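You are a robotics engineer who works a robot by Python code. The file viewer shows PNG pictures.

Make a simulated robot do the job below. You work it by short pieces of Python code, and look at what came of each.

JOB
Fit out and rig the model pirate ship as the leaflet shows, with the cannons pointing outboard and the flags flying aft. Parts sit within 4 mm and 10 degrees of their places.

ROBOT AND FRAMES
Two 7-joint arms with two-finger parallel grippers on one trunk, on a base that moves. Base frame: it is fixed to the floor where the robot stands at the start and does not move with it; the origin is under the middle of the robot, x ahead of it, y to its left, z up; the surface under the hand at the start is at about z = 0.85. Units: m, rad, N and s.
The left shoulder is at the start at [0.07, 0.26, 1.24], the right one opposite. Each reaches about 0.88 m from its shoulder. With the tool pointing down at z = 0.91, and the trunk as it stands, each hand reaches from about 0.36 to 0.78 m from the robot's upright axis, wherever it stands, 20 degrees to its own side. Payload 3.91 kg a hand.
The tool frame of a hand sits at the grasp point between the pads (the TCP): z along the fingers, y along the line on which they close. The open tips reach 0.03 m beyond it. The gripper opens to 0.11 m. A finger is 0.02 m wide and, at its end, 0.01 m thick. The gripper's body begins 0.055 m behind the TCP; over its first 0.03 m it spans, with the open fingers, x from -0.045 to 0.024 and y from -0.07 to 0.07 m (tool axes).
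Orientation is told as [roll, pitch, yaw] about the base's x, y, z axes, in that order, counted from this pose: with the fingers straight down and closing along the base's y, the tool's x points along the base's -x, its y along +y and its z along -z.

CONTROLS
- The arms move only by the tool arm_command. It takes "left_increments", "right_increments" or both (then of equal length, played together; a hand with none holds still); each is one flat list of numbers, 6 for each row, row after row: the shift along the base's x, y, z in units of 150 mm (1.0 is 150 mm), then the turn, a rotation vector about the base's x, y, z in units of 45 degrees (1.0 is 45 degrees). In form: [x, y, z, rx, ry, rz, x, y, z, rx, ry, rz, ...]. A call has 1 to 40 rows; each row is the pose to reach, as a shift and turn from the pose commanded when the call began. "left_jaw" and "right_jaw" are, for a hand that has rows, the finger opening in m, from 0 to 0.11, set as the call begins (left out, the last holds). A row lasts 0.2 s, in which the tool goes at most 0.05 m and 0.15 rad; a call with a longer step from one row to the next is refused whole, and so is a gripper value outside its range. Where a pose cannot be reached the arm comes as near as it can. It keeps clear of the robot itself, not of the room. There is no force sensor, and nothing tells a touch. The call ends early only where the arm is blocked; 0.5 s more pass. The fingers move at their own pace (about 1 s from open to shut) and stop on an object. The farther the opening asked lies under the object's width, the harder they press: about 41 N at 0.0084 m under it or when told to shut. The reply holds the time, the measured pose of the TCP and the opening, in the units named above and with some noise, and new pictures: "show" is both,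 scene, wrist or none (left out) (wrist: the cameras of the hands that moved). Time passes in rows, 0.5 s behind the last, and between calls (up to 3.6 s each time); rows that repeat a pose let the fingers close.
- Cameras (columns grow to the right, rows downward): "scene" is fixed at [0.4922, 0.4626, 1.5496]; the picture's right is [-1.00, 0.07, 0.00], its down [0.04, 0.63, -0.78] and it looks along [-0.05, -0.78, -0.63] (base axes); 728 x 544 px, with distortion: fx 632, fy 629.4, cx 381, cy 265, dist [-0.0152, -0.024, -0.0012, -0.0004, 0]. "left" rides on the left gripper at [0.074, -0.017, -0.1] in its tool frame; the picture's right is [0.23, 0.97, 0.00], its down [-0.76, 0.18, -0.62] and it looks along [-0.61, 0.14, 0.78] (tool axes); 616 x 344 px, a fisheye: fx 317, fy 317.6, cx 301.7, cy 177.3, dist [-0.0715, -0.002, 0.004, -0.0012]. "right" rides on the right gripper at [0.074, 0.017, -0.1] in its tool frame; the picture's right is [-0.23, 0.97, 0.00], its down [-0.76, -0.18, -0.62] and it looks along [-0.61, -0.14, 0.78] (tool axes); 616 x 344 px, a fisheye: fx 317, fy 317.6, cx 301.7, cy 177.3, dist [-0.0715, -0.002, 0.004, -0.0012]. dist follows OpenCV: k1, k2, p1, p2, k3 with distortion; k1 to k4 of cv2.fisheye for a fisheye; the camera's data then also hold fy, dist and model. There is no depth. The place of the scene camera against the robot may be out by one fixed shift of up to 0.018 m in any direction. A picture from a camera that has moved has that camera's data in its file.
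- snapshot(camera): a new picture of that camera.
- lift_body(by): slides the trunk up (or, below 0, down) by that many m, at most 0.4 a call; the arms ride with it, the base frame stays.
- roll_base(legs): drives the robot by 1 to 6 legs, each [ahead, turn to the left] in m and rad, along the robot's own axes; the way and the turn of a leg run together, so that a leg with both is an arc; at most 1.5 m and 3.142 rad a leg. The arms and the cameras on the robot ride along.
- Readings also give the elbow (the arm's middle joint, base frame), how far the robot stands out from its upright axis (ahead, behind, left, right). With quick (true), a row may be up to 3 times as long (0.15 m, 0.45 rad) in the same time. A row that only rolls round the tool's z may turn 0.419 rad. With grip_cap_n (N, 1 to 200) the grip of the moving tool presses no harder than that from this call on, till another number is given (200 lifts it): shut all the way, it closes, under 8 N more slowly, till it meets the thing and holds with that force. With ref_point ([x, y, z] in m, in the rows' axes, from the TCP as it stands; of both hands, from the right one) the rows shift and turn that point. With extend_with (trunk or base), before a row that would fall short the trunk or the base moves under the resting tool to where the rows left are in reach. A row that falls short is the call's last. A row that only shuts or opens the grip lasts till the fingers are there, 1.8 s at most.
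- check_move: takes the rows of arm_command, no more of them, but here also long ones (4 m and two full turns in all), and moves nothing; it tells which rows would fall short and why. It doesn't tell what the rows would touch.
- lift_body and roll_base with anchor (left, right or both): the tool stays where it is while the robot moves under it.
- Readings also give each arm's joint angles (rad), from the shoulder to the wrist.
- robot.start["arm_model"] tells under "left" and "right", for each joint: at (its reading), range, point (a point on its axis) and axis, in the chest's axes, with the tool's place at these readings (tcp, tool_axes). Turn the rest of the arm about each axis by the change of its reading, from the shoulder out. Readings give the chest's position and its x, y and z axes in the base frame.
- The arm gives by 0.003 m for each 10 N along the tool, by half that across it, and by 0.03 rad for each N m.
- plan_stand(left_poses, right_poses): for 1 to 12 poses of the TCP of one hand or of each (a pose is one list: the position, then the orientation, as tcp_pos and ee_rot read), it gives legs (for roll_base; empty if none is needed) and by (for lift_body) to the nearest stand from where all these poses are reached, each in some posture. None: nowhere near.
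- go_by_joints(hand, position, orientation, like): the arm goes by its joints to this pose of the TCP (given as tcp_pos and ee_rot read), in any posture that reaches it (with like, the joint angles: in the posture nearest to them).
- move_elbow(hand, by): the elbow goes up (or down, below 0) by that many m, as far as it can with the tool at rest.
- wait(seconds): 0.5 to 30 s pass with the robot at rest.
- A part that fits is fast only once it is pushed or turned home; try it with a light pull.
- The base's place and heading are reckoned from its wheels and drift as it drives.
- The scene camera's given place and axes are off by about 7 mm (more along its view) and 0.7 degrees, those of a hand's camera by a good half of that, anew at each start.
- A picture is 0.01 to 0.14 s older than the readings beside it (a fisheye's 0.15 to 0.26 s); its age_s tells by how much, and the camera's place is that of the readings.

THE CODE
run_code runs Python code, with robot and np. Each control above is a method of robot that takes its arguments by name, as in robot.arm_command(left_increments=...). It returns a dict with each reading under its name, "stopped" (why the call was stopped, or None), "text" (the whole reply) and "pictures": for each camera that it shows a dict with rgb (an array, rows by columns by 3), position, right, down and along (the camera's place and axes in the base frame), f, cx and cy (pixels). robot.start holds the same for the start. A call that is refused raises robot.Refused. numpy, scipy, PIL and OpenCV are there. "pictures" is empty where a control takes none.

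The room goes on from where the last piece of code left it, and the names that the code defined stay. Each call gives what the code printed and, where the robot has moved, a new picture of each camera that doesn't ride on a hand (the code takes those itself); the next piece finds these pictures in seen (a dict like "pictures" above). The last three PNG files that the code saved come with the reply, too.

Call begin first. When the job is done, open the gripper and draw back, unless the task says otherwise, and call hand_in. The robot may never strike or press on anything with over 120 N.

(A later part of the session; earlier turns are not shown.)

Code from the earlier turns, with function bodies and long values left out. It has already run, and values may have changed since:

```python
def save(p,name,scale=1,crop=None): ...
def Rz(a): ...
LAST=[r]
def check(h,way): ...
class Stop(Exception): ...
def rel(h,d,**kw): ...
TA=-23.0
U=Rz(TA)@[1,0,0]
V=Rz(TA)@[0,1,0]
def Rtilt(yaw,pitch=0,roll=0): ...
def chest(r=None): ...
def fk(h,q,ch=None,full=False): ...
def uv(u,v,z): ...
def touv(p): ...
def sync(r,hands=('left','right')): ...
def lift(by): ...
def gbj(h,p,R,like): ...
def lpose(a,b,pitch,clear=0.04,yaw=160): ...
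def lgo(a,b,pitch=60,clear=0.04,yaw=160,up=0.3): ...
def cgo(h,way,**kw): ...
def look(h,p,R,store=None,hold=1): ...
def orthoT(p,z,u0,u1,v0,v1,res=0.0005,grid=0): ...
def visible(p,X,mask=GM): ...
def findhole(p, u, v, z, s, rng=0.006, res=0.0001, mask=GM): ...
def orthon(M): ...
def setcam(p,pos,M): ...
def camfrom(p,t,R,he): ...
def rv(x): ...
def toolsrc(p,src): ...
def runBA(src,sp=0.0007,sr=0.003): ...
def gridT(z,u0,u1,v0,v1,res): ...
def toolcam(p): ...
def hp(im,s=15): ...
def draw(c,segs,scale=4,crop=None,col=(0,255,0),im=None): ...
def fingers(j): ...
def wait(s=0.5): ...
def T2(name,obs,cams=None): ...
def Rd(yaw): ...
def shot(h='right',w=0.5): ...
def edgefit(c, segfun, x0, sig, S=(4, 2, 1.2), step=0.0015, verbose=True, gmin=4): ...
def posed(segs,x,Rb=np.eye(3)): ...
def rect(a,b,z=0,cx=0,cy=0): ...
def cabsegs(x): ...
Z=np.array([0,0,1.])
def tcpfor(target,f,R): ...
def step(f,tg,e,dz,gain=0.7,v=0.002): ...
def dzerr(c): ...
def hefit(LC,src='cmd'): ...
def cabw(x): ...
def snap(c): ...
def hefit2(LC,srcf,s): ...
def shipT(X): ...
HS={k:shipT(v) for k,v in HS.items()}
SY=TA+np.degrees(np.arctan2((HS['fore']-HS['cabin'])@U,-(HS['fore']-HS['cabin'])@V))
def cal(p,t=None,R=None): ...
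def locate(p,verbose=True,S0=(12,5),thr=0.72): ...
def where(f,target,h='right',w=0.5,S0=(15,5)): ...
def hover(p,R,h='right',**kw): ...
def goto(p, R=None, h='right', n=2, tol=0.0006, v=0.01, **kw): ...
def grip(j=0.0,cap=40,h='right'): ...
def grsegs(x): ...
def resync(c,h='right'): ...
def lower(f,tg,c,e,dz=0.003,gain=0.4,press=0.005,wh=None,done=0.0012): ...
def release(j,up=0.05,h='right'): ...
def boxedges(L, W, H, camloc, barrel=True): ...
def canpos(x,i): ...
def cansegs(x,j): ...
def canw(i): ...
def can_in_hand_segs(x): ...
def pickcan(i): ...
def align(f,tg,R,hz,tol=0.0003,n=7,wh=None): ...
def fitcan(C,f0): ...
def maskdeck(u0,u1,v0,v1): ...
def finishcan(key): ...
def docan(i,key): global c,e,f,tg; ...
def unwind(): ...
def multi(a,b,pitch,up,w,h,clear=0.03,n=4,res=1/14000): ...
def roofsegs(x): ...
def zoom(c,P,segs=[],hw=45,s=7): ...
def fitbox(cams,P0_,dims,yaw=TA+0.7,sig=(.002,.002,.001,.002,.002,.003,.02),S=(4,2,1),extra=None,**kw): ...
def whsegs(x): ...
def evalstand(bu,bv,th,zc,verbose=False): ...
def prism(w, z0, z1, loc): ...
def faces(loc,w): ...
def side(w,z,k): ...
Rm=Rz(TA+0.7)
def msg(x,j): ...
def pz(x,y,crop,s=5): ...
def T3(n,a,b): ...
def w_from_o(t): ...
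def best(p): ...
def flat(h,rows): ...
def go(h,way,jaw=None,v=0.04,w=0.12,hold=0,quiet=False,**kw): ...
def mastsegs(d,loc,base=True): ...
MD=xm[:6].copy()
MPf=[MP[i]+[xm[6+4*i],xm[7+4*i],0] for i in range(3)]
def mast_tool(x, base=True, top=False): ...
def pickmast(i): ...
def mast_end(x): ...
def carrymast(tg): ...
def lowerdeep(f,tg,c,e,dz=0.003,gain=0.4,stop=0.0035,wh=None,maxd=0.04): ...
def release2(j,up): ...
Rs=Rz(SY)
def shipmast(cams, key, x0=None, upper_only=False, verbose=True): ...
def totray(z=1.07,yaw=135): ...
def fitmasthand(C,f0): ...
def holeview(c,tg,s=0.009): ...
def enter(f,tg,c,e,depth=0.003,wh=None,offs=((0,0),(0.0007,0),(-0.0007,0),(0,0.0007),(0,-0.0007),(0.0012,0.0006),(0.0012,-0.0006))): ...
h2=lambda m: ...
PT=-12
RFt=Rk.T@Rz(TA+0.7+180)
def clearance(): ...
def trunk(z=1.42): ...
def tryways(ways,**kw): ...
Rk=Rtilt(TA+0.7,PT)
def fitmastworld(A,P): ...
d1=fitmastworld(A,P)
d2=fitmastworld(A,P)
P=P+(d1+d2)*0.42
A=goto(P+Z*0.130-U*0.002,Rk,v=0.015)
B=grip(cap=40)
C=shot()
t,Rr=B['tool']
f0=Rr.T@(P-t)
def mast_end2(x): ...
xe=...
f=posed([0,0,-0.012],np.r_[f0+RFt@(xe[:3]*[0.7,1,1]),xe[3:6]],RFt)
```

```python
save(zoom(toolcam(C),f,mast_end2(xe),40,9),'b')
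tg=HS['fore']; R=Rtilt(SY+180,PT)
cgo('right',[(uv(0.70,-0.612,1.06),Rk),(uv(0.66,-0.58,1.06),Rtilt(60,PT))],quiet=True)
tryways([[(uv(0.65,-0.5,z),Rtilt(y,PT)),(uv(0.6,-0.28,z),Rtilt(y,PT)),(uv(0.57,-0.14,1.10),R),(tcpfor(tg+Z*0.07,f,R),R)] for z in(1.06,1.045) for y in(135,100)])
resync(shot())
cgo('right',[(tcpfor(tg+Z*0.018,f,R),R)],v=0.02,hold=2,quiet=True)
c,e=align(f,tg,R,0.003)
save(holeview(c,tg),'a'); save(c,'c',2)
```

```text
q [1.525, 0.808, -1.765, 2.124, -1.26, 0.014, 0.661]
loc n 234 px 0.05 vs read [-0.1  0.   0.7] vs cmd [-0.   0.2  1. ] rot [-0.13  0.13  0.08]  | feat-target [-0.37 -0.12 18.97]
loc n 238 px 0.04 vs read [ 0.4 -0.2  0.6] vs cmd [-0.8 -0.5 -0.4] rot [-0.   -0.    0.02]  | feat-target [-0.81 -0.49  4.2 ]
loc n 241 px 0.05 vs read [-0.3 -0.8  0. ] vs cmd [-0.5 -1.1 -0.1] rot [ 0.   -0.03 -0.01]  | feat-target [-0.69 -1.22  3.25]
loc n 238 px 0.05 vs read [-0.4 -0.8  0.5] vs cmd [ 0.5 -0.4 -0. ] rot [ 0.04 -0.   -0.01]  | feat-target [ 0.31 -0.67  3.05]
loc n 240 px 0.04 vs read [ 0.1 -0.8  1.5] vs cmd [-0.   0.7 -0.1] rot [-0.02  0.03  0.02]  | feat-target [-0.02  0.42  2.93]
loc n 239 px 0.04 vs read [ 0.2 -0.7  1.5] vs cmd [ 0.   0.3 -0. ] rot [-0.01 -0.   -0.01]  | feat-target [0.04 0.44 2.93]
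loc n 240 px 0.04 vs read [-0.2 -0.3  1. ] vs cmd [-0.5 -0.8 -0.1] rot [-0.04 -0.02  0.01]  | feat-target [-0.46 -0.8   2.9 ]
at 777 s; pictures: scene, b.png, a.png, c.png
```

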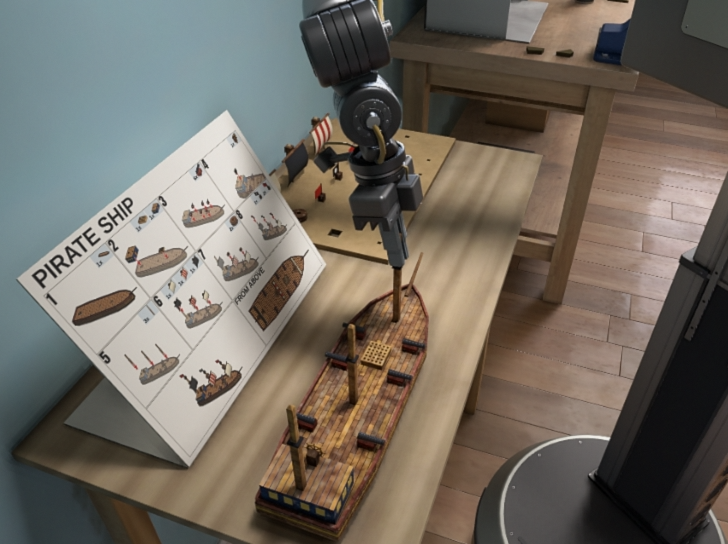

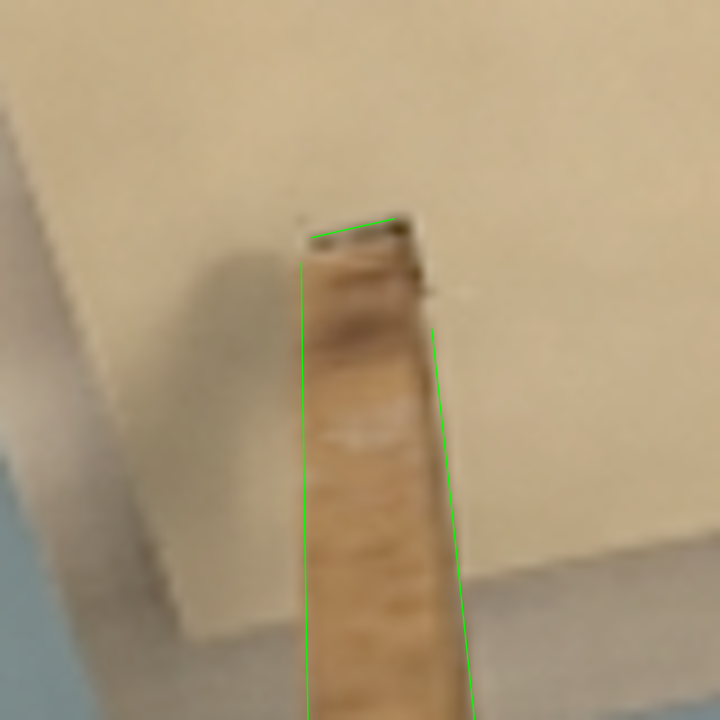

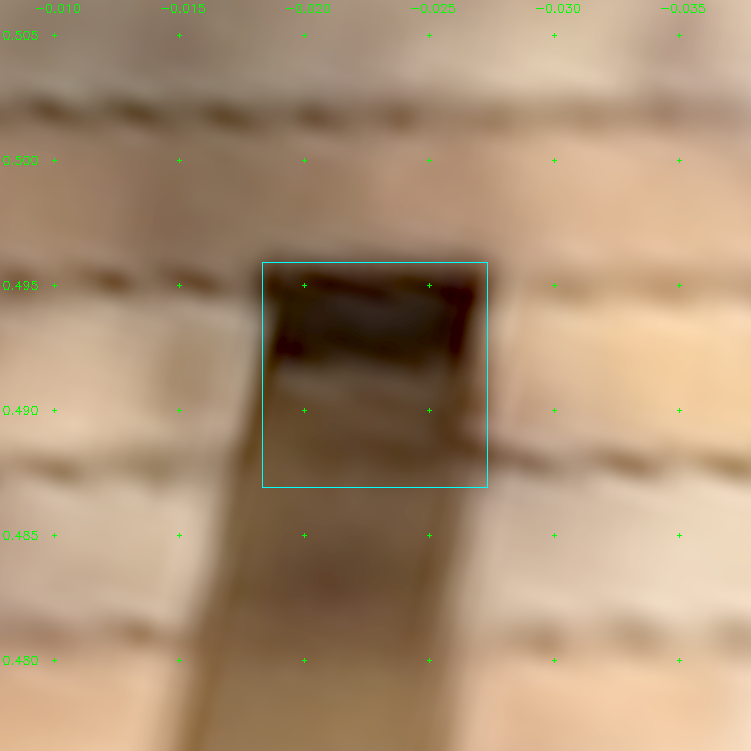

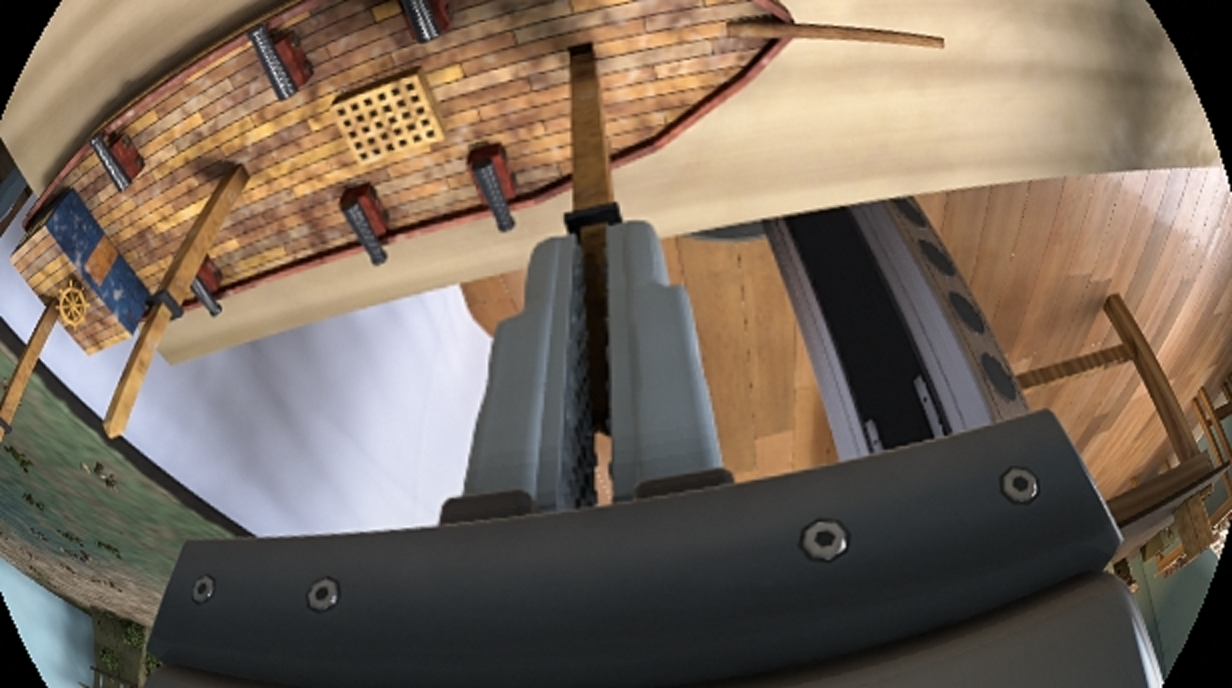

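```python
xe=edgefit(toolcam(c),mast_end2,np.r_[0,0,0,0,0,0,0.0088,0.0088],[.001,.001,.0001,.01,.005,.002,.0002,.0001],S=(1.5,1.2,1),step=0.0007,gmin=3)
save(zoom(toolcam(c),f,mast_end2(xe),40,9),'b')
f=posed([0,0,-0.012],np.r_[f0+RFt@xe[:3],xe[3:6]],RFt); print(f)
c,e=align(f,tg,R,0.0025,n=4)
t2,c,e=enter(f,tg,c,e)
c,e=lowerdeep(f,t2,c,e,dz=0.004,gain=0.3)
save(c,'c',2)
```

```text
edgefit n 183 med px 0.19 x [-0.28  0.47 -0.   -2.51 -7.66 -0.07  8.86  8.79]
[0.0264 0.0003 0.1393]
loc n 240 px 0.05 vs read [-0.2 -0.3  1.1] vs cmd [0.  0.1 0.1] rot [-0.    0.01  0.01]  | feat-target [-1.71 -0.16  2.95]
loc n 239 px 0.04 vs read [-0.   0.   0.5] vs cmd [-0.4  0.3  0.1] rot [ 0.03  0.03 -0.01]  | feat-target [-0.69  0.34  2.69]
loc n 241 px 0.04 vs read [-0.1 -0.1  0.7] vs cmd [ 0.9 -0.2  0.1] rot [-0.03 -0.    0.01]  | feat-target [ 0.7  -0.17  2.62]
loc n 238 px 0.04 vs read [-0.4 -0.8  1.4] vs cmd [-0.6 -0.4  0.9] rot [ 0.03 -0.01 -0.01]  | feat-target [-0.42 -0.35  3.46]
loc n 242 px 0.04 vs read [ 0.1 -0.2  0.5] vs cmd [-0.2 -0.  -0.4] rot [-0.03 -0.01  0.01]  | feat-target [-0.37 -0.26  1.28]
loc n 243 px 0.04 vs read [-0.2 -0.4 -0.3] vs cmd [ 0.7 -0.4 -0.3] rot [-0.01 -0.01 -0.  ]  | feat-target [ 0.72 -0.51 -0.47]
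loc n 246 px 0.05 vs read [ 0.5 -0.6  0.7] vs cmd [ 0.6 -0.5 -0.7] rot [-0.04 -0.28  0.03]  | feat-target [ 0.93 -0.43 -2.64]
loc n 246 px 0.05 vs read [ 0.  -0.4  0.8] vs cmd [ 1.  -0.  -0.6] rot [-0.16 -0.28 -0.03]  | feat-target [ 0.84 -0.01 -4.36]
entered with offset (0, 0)
loc n 246 px 0.05 vs read [-0.1 -0.8  0.9] vs cmd [ 1.2 -0.2 -0. ] rot [-0.15 -0.27 -0.02]  | feat-target [ 0.82 -0.19 -7.76]
loc n 248 px 0.04 vs read [ 0.4 -0.3  0.6] vs cmd [ 1.2  0.  -0.2] rot [-0.23 -0.38  0.  ]  | feat-target [  0.83  -0.07 -11.97]
loc n 247 px 0.05 vs read [ 0.2 -0.3  0.8] vs cmd [ 1.5 -0.1 -0. ] rot [-0.19 -0.35 -0.01]  | feat-target [  0.79  -0.09 -15.8 ]
loc n 250 px 0.04 vs read [ 0.3 -0.5 -0.5] vs cmd [ 1.9 -0.4  1. ] rot [-0.17 -0.27 -0.03]  | feat-target [  0.77  -0.24 -18.74]
loc n 249 px 0.05 vs read [-0.  -0.   0.9] vs cmd [1.8 0.1 4.9] rot [-0.27 -0.42 -0.03]  | feat-target [  0.75  -0.02 -18.81]
loc n 249 px 0.05 vs read [ 0.1 -0.3  1. ] vs cmd [ 1.9 -0.   0.8] rot [-0.21 -0.34 -0.03]  | feat-target [  0.7    0.03 -18.77]
STOPPED AT -18.77
at 794 s; pictures: scene, b.png, c.png
```

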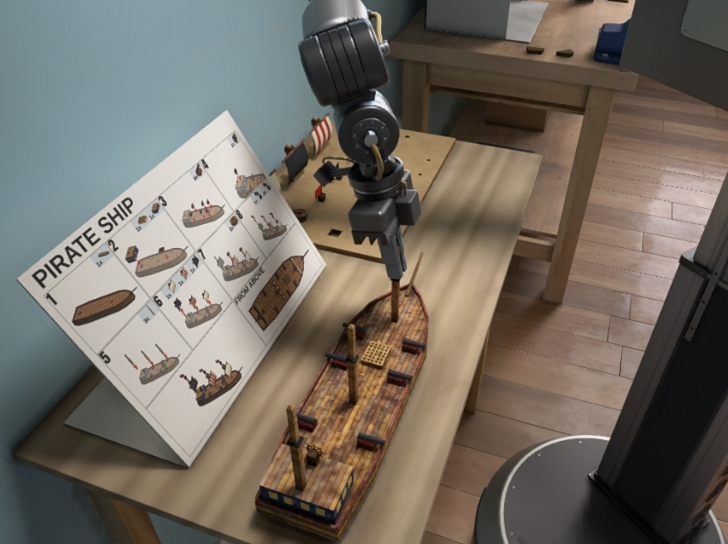

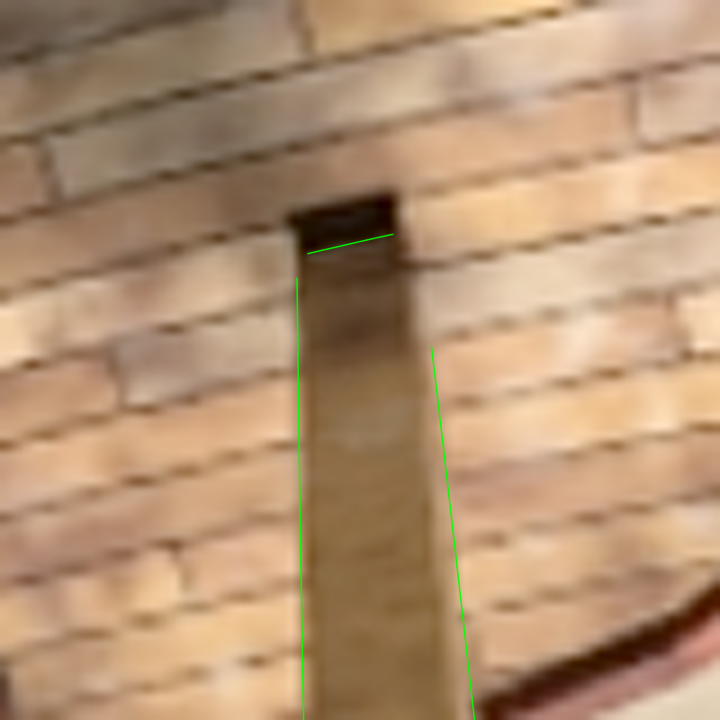

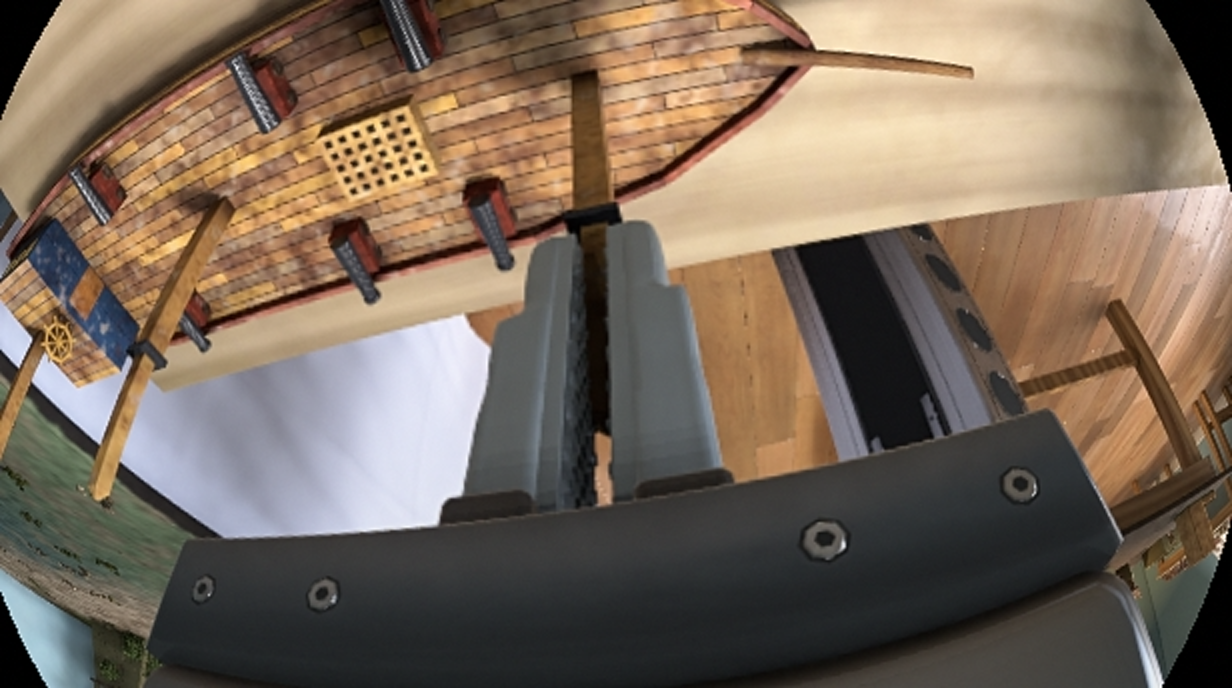

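```python
release2(0.04,0.085)
MV=[]
def shiploc(p,R):
    cgo('right',[(p,R)],hold=2,quiet=True); c=locate(shot()); print()
    if c: resync(c); MV.append(c)
    return c
rel('right',[0,0,0],jaw=0.09,hold=2,quiet=True)
shiploc(uv(0.48,-0.01,1.075),Rd(157))
shiploc(uv(0.491,-0.05,1.08),Rd(67))
shiploc(uv(0.491,0.10,1.08),Rd(67))
shiploc(uv(0.48,0.14,1.075),Rd(157))
shiploc(uv(0.491,0.06,1.08),Rd(230))
shiploc(uv(0.49,0.2,1.115),Rd(157))
shiploc(uv(0.48,0.27,1.11),Rd(157))
shiploc(uv(0.491,0.225,1.11),Rd(67))
save(np.vstack([np.hstack([MV[i]['rgb'][:270],MV[i+1]['rgb'][:270]]) for i in(0,2,4,6)]),'a',1.3)
```

```text
loc n 239 px 0.04 vs read [0.1 0.3 1.4] vs cmd [ 0.8  1.5 -0.3] rot [ 0.08 -0.08  0.09]
loc n 229 px 0.08 vs read [ 0.3 -0.6  0.3] vs cmd [-1.2 -0.6 -0.9] rot [ 0.02  0.03 -0.07]
loc n 168 px 0.05 vs read [-0.5 -0.1 -0.2] vs cmd [-0.4  1.4  0.1] rot [ 0.11  0.14 -0.02]
loc n 203 px 0.04 vs read [ 1.1 -0.6  0.4] vs cmd [ 0.8 -1.6  0.5] rot [-0.02 -0.02 -0.05]
loc n 115 px 0.04 vs read [ 0.1 -0.1  0.7] vs cmd [ 0.7 -0.7  2.7] rot [ 0.23  0.22 -0.19]
loc n 189 px 0.06 vs read [-0.8 -0.4  0. ] vs cmd [-0.1  0.2 -2.2] rot [-0.12 -0.02  0.24]
loc n 136 px 0.05 vs read [ 0.  -0.3 -0.2] vs cmd [ 1.4 -1.1 -0.6] rot [-0.25  0.38 -0.26]
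loc n 55 px 0.04 vs read [-0.6 -1.   0. ] vs cmd [-2.1  0.7  0. ] rot [-0.13 -0.21  0.07]
at 823 s; pictures: scene, a.png
```

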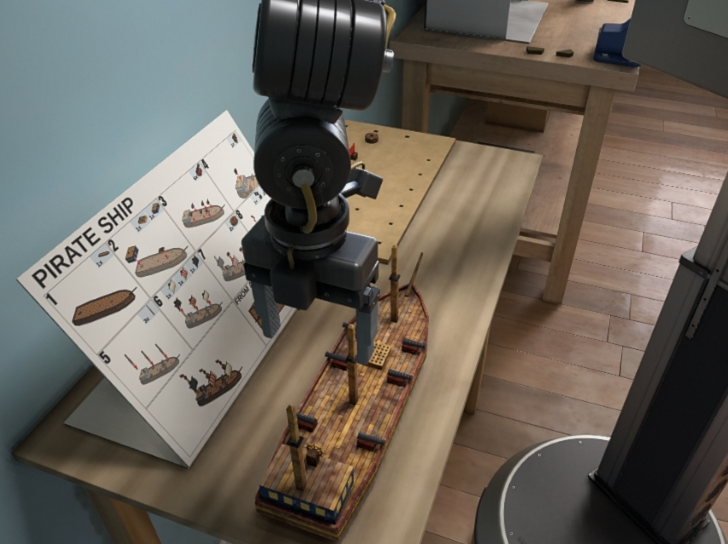

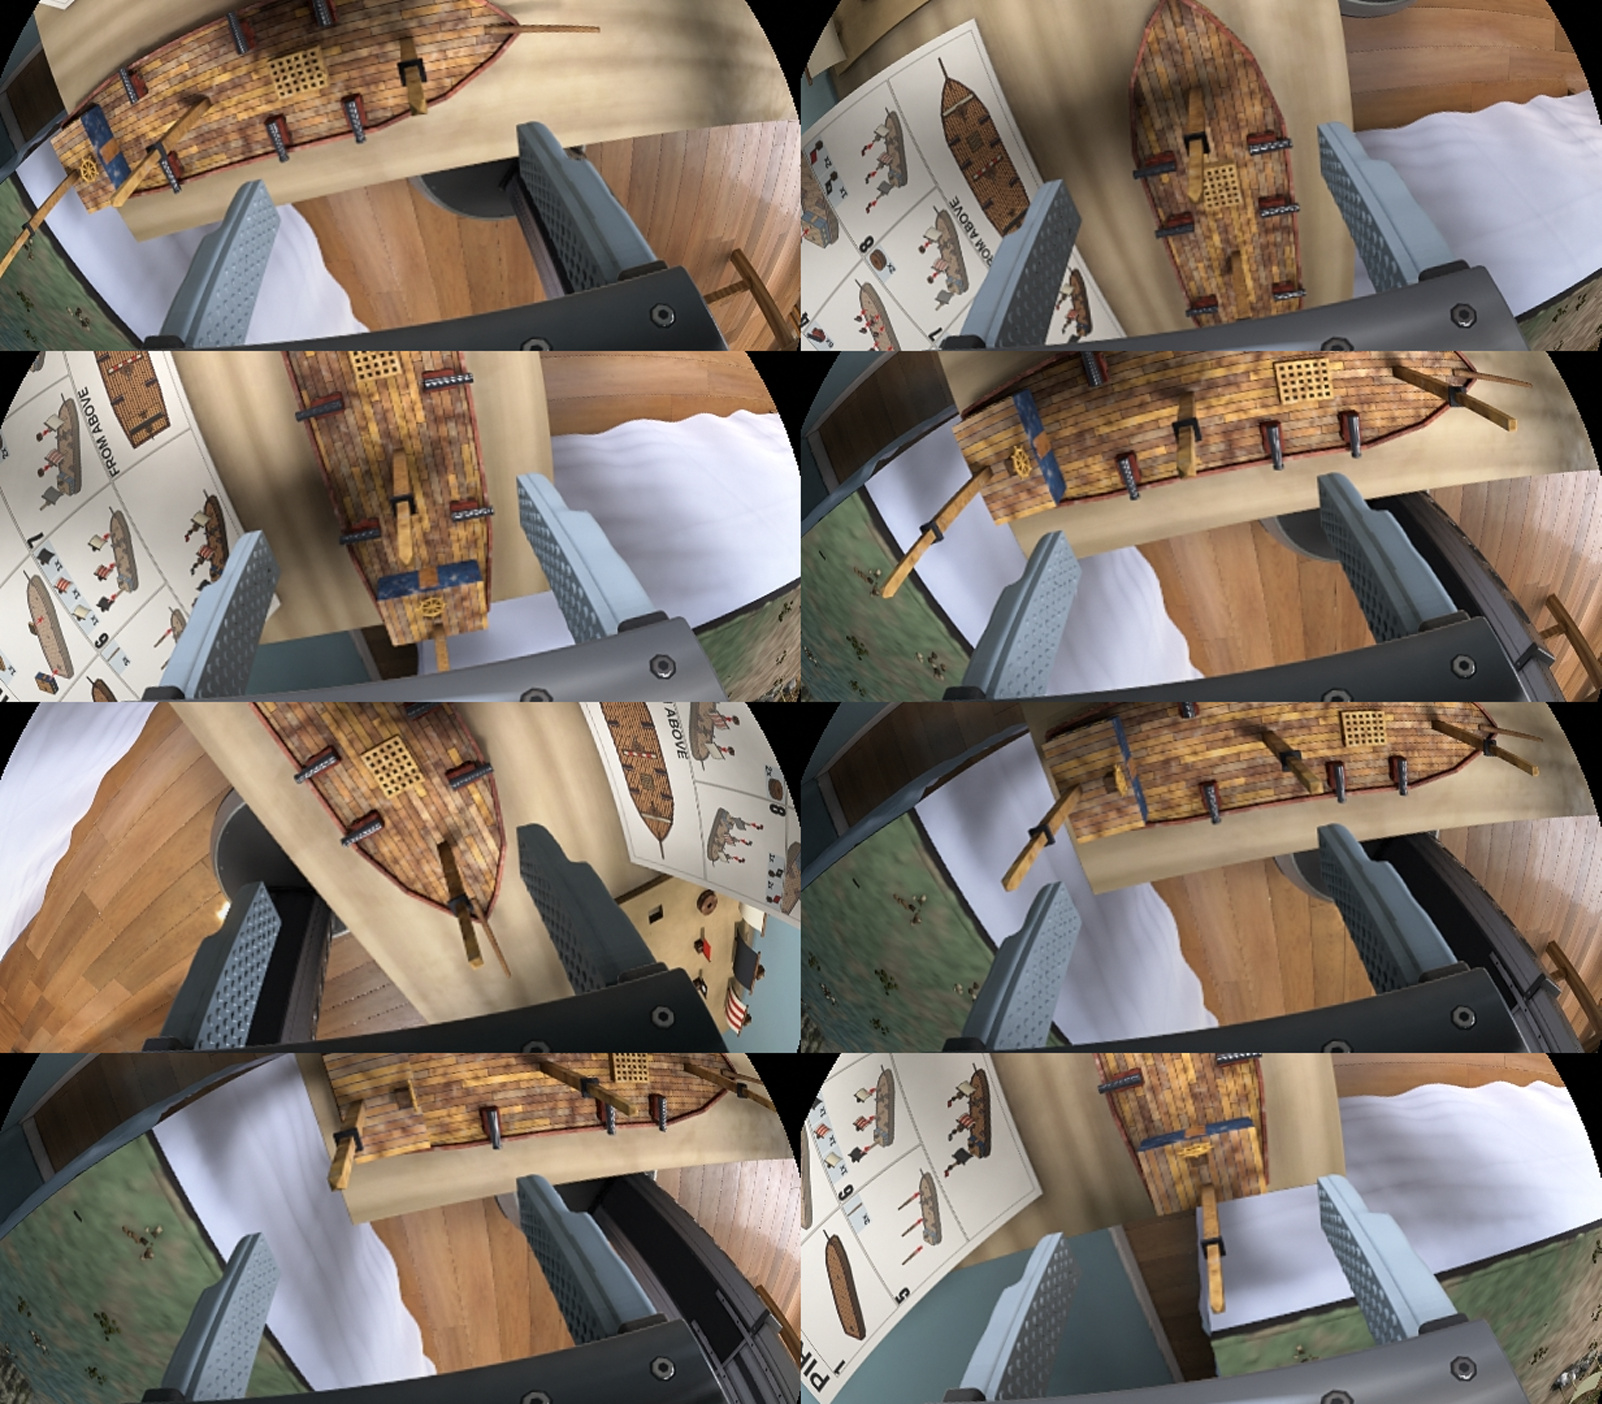

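```python
def shipmast(cams,key,x0=None,S=(2.5,1.5,1)):
    d=MD.copy(); d[3]-=0.008; d[4]-=0.008; P=HS[key]
    def sg(x,j):
        loc=Rs.T@(cams[j]['position']-P)
        s=mastsegs(d,loc,False)
        F=faces(loc,0.008); s+=[side(d[1],d[3],k) for k in range(4) if k not in F and (k+2)%4 not in F]
        return np.array(s)@(rv(x[2]*U+x[3]*V)@Rs).T+P+U*x[0]+V*x[1]+Z*x[4]
    x=edgefit(list(cams),sg,np.zeros(5) if x0 is None else x0,[.0005,.0005,.01,.01,.001],S=S,step=0.001,gmin=3)
    top=rv(x[2]*U+x[3]*V)@(Z*d[4])+P+U*x[0]+V*x[1]+Z*x[4]
    print(key,'top',touv(top),'offset from plumb mm',np.round(touv(top-P)[:2]*1000,1))
    return x,top,sg
TOP={}; rows=[]
for key,idx in [('fore',(0,1,3,4)),('main',(0,2,3,6)),('miz',(3,5,6,7))]:
    cs=[MV[i] for i in idx]; x,TOP[key],sg=shipmast(cs,key)
    rows.append(np.hstack([zoom(k,HS[key]+Z*0.1,sg(x,j),45,4) for j,k in enumerate(cs)]))
save(np.vstack(rows),'a')
```

```text
edgefit n 872 med px 0.19 x [ 0.09 -0.02 -3.8  22.11 -0.87]
fore top [ 0.4945 -0.0223  1.0232] offset from plumb mm [3.1 0.5]
edgefit n 769 med px 0.20 x [-0.25  0.51  3.77  2.01 -0.85]
main top [0.4913 0.1376 1.0232] offset from plumb mm [ 0. -0.]
edgefit n 837 med px 0.21 x [-0.31 -0.18 -4.06  0.97 -1.53]
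miz top [0.4907 0.2885 1.0547] offset from plumb mm [-0.2  0.4]
at 823 s; pictures: a.png
```

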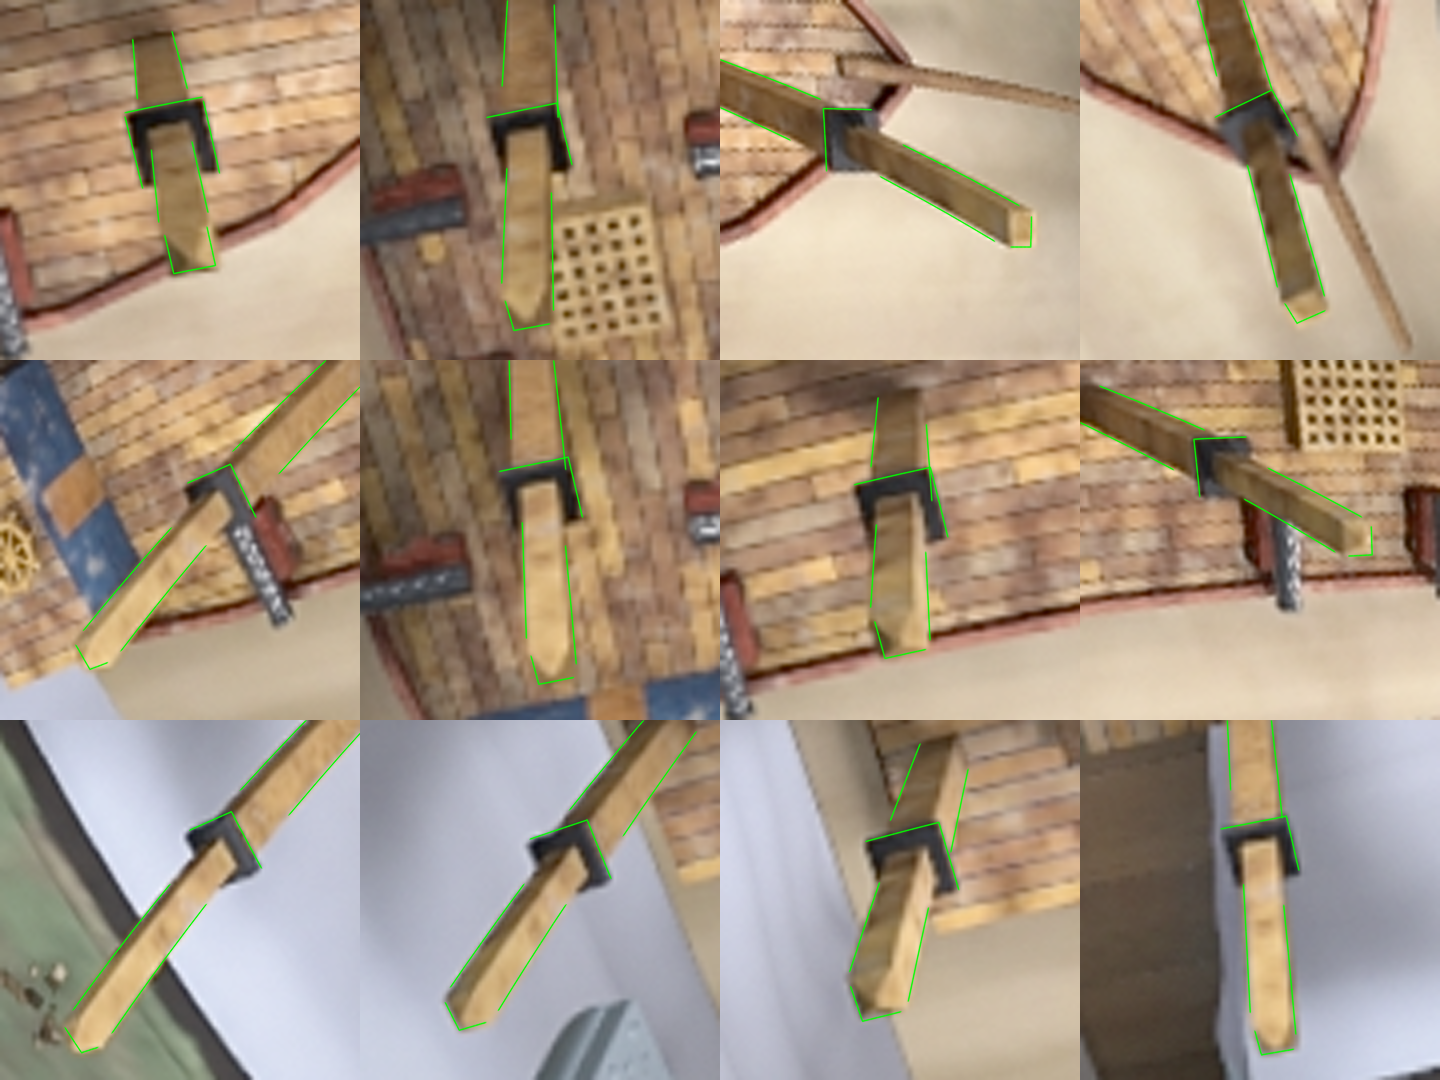

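```python
cgo('right',[(uv(0.50,0.1,1.115),Rd(90)),(uv(0.55,-0.13,1.115),Rd(90))],quiet=True,jaw=0.06)
trunk(1.42)
tryways([[(uv(0.62,-0.28,z),Rd(67)),(uv(0.70,-0.354,z),Rtilt(20,-6)),(uv(0.75,-0.354,1.0),Rk)] for z in(1.05,1.03,1.0)])
resync(shot()); clearance()
S1=hover(uv(0.80,-0.354,0.99),Rk); clearance()
S2=hover(uv(0.79,-0.40,0.99),Rtilt(TA+25,PT)); clearance()
S3=hover(uv(0.775,-0.354,0.96),Rtilt(TA+0.7,-30)); clearance()
for i,s in enumerate([S1,S2,S3]): save(s,'abc'[i],2)
```

```text
trunk None 1.4215
q [1.576, 1.646, -2.206, 1.782, -0.833, -0.309, 2.571]
u of elbow,j5,j6 [0.605 0.713 0.71 ] z [1.402 1.265 1.188] body max u 0.783 q [1.576, 1.644, -2.206, 1.78, -0.833, -0.307, 2.573]
u of elbow,j5,j6 [0.626 0.755 0.76 ] z [1.4   1.254 1.177] body max u 0.833 q [1.534, 1.539, -2.22, 1.562, -0.764, -0.166, 2.515]
u of elbow,j5,j6 [0.597 0.742 0.754] z [1.403 1.252 1.176] body max u 0.848 q [1.484, 1.67, -2.197, 1.545, -0.667, -0.047, 1.951]
u of elbow,j5,j6 [0.619 0.679 0.679] z [1.39  1.198 1.125] body max u 0.786 q [1.365, 1.555, -2.339, 1.782, -0.302, -0.616, 2.508]
at 839 s; pictures: scene, a.png, b.png, c.png
```

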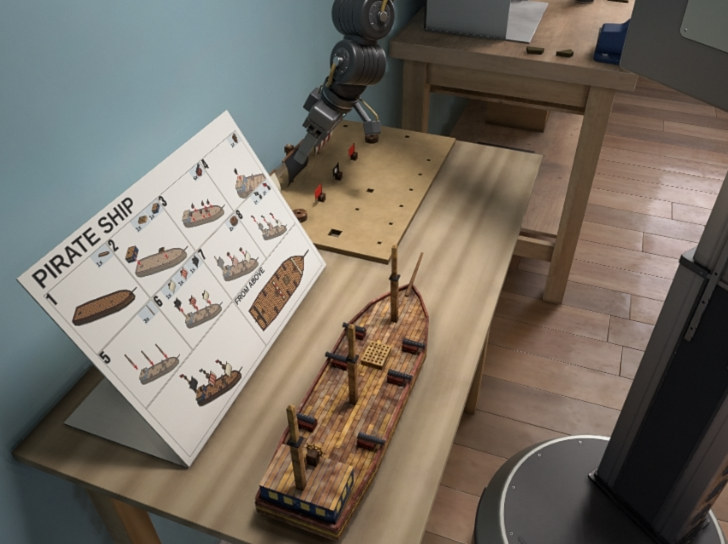

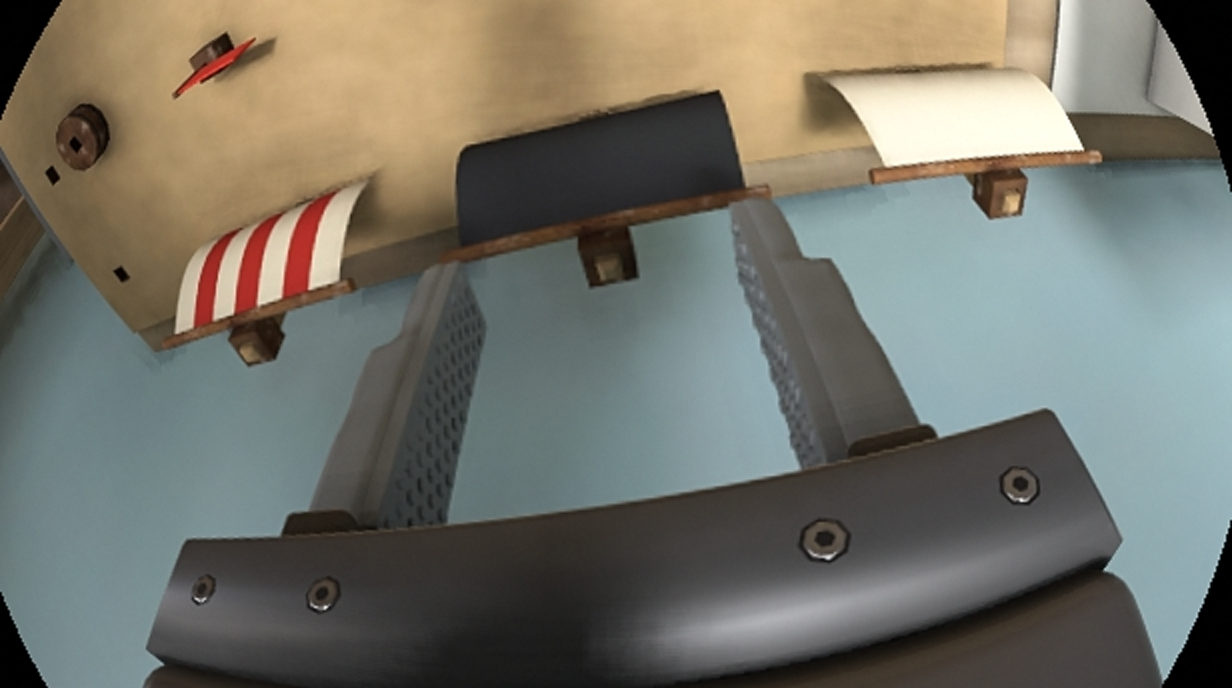

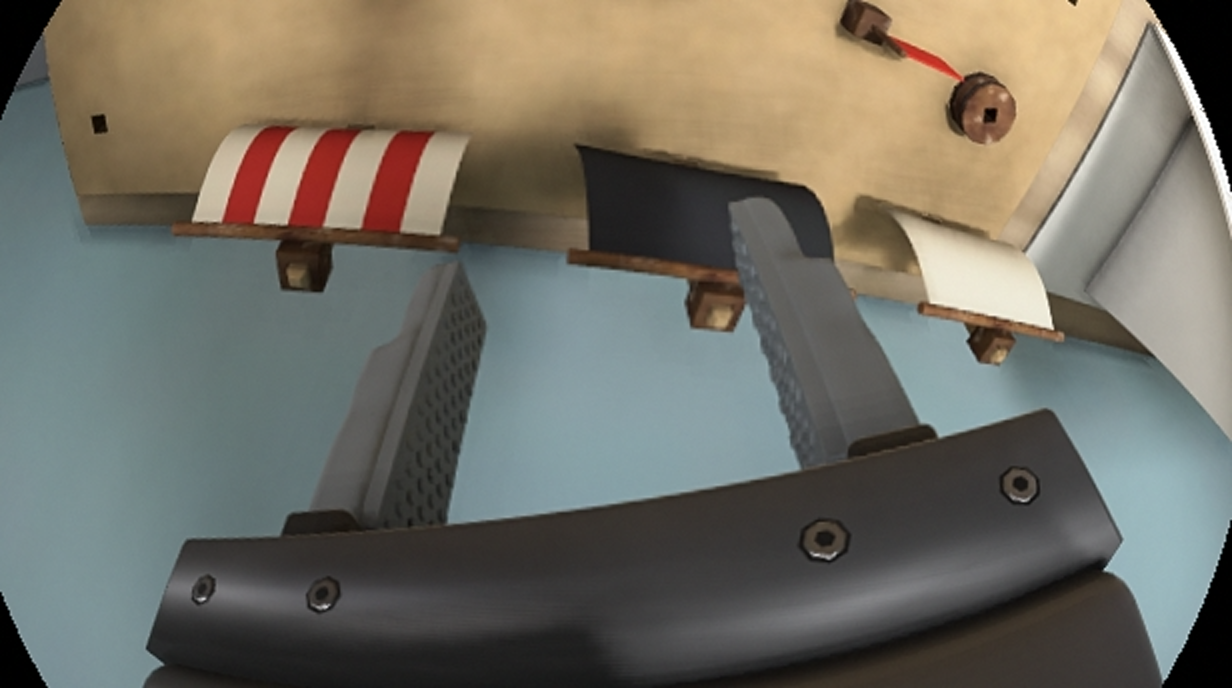

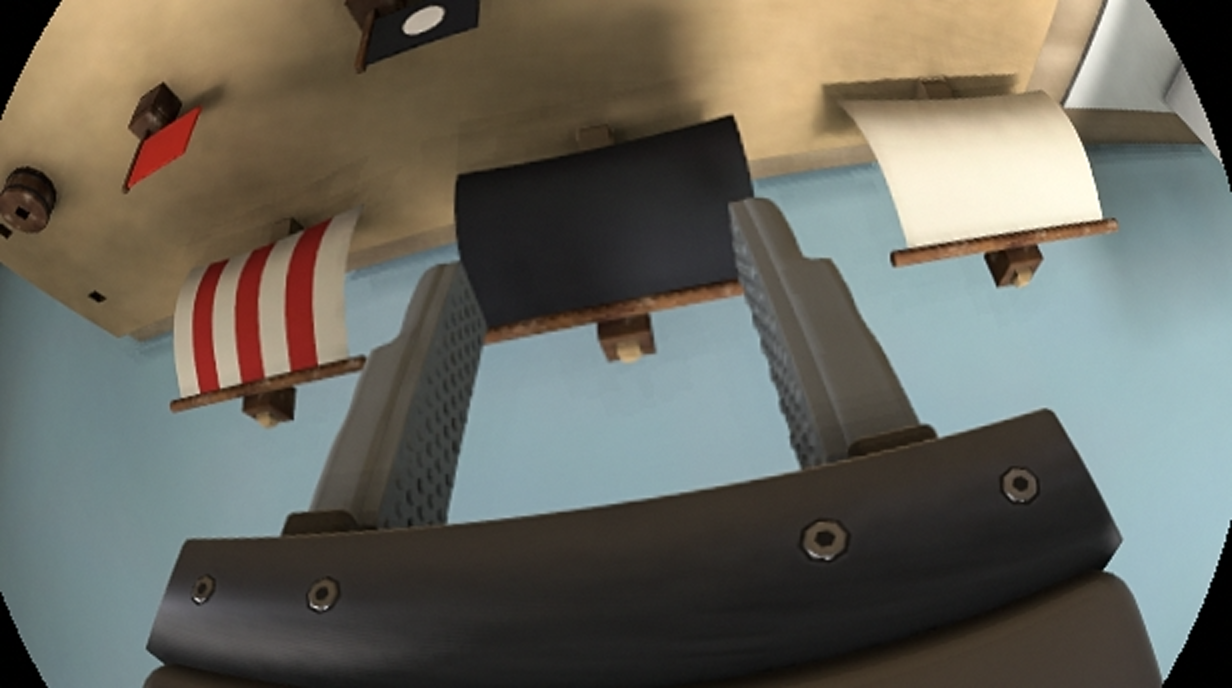

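```python
S4=hover(uv(0.79,-0.31,1.0),Rtilt(TA-15,PT)); clearance()
SS=[S1,S2,S3,S4]
T2('black post tip',[(0,(608,269)),(1,(716,316)),(2,(628,353))],SS)
T2('black yard -v end',[(0,(443,257)),(1,(569,257))],SS)
T2('black yard +v end',[(0,(770,189)),(1,(856,293))],SS)
T2('cream yard -v',[(0,(871,177)),(1,(920,309)),(2,(892,260))],SS)
T2('cream yard +v',[(0,(1101,157)),(1,(1063,337)),(2,(1117,225))],SS)
T2('cream post',[(0,(1010,203)),(1,(997,353)),(2,(1021,277))],SS)
T2('striped post',[(0,(248,352)),(1,(297,274)),(2,(265,419))],SS)
T2('striped yard -v',[(0,(162,343)),(1,(173,229)),(2,(172,407))],SS)
T2('striped yard +v',[(0,(353,286)),(1,(460,244)),(2,(363,362))],SS)
T2('black low corner',[(0,(720,92)),(2,(734,116))],SS)
P=uv(0.828,-0.354,0.93)
save(np.vstack([np.hstack([zoom(SS[j],P,[],35,9) for j in jj]) for jj in[(0,1),(2,3)]]),'a')
```

```text
u of elbow,j5,j6 [0.64  0.751 0.751] z [1.395 1.263 1.186] body max u 0.838 q [1.518, 1.461, -2.117, 1.625, -0.929, -0.236, 2.916]
black post tip [ 0.8251 -0.3548  0.9416] [[-0.0, 0.0], [0.5, 0.6], [-0.7, -0.5]]
black yard -v end [ 0.8162 -0.4008  0.9327] [[0.1, 1.0], [0.2, -1.0]]
black yard +v end [ 0.8133 -0.3074  0.9341] [[-0.0, -0.3], [-0.1, 0.2]]
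cream yard -v [ 0.8151 -0.2767  0.9333] [[0.3, 0.3], [-0.1, -0.5], [-0.0, 0.2]]
cream yard +v [ 0.8138 -0.1811  0.9335] [[0.1, -0.1], [-0.2, -0.1], [0.1, 0.2]]
cream post [ 0.8235 -0.2293  0.9415] [[0.0, -0.4], [0.1, 0.5], [-0.3, -0.2]]
striped post [ 0.8247 -0.4791  0.9422] [[0.2, -0.4], [-0.3, 0.1], [0.1, 0.3]]
striped yard -v [ 0.8166 -0.5258  0.934 ] [[0.8, 0.2], [-0.1, -0.7], [-0.5, 0.5]]
striped yard +v [ 0.8166 -0.4321  0.9332] [[-0.3, -0.9], [-0.5, 0.4], [0.7, 0.3]]
black low corner [ 0.813  -0.3091  0.875 ] [[0.0, -0.0], [-0.0, 0.0]]
at 841 s; pictures: scene, a.png
```

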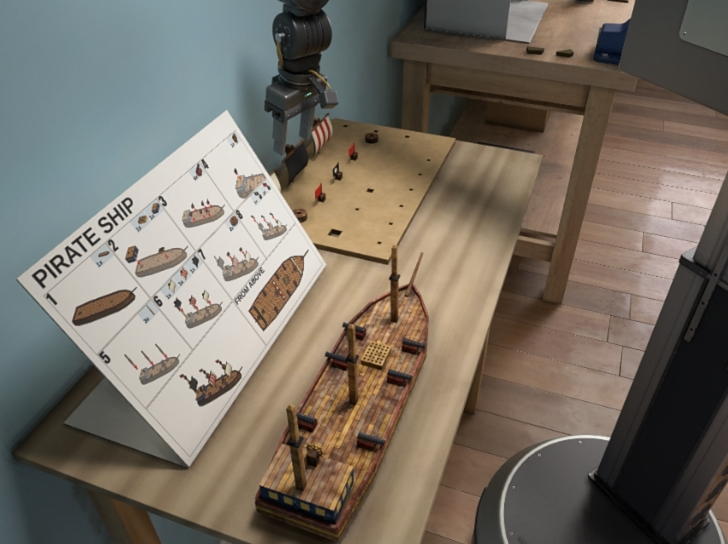

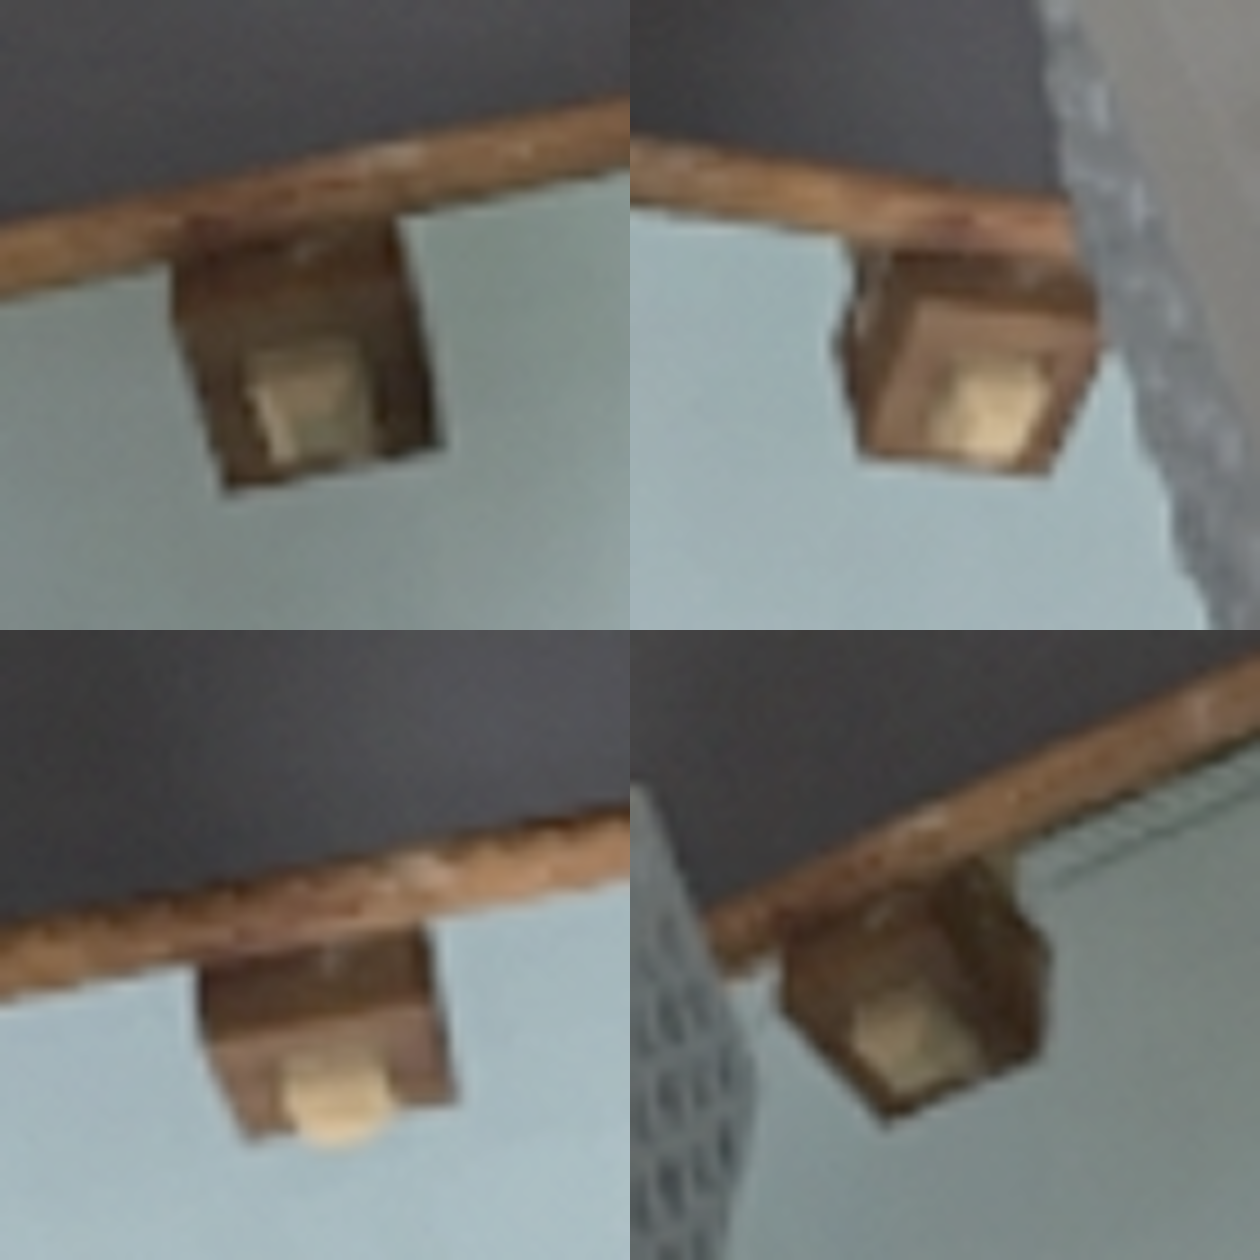

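```python
def cyl_edges(A_,B_,r,loc):
    A_,B_=np.array(A_,float),np.array(B_,float); d=(B_-A_)/np.linalg.norm(B_-A_); w=np.array(loc)-A_; w-=d*(w@d); n=np.cross(d,w); n/=np.linalg.norm(n)
    return [(A_+n*r,B_+n*r),(A_-n*r,B_-n*r)]
def sailsegs(d,loc,inhand=False):
    # frame: origin sleeve top centre, x toward yard, z up
    w,yx,yz,yr,yl=d; a=w/2
    s=rect(w,w)
    if inhand: s=[s[1],s[3]]
    else: s+=[((a,y,0),(a,y,-0.004)) for y in(-a,a)]
    for sg_ in(-1,1):
        s+=cyl_edges((yx,sg_*(0.02 if inhand else 0.01),yz),(yx,sg_*yl,yz),yr,loc)
        s+=[((yx-yr*0.7,sg_*yl,yz+yr*0.7),(yx+yr*0.7,sg_*yl,yz-yr*0.7))]
    return s
SP0={'cream':uv(0.8232,-0.229,0.94),'black':uv(0.824,-0.354,0.94),'striped':uv(0.825,-0.479,0.94)}
Rsl=Rz(TA+180.9)
sv=[(S1,['cream','black','striped']),(S2,['cream','striped']),(S3,['cream','striped']),(S4,['cream'])]
KS=list(SP0)
def ssg(x,j):
    c,ks=sv[j]; out=[]
    for k in ks:
        i=KS.index(k); loc=Rsl.T@(c['position']-SP0[k])
        out+=list(np.array(sailsegs(x[:5],loc))@(rv(x[8+6*i:11+6*i])@Rsl).T+SP0[k]+x[5+6*i:8+6*i]+x[23+3*j:26+3*j])
    return out
x0=np.r_[0.014,0.009,-0.0065,0.002,0.0472,np.zeros(18+12)]
xs=edgefit([s[0] for s in sv],ssg,x0,[.001,.001,.002,.0005,.002]+[.002,.002,.002,.02,.02,.03]*3+[.0004]*12,S=(3,2,1),step=0.001,gmin=3)
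SD=xs[:5]; SPOS={k:SP0[k]+xs[5+6*i:8+6*i] for i,k in enumerate(KS)}; SROT={k:xs[8+6*i:11+6*i] for i,k in enumerate(KS)}
for k in KS: print(k,touv(SPOS[k]),np.degrees(touv(SROT[k])))
save(np.vstack([draw(S1,ssg(xs,0),3,(70,40,570,200)),draw(S2,ssg(xs,1),3,(70,60,570,200)),draw(S3,ssg(xs,2),3,(70,90,570,230))]),'a')
```

```text
edgefit n 1615 med px 0.14 x [ 14.08   8.97  -6.74   2.31  47.83  -0.89  -0.42   0.72 -27.57 -63.03  -5.57   0.81  -0.68  -0.52 -41.51 -55.32 -17.2    0.38  -0.17   0.62 -26.42 -61.95
  -4.52  -0.01  -0.14   0.07   0.18   0.06  -0.04  -0.22   0.24  -0.12   0.06  -0.21   0.13]
cream [ 0.8225 -0.2297  0.9407] [-0.0429 -3.9417 -0.319 ]
black [ 0.825  -0.3543  0.9395] [-0.9509 -3.8469 -0.9856]
striped [ 0.8254 -0.479   0.9406] [-0.0067 -3.8587 -0.2591]
at 841 s; pictures: a.png
```

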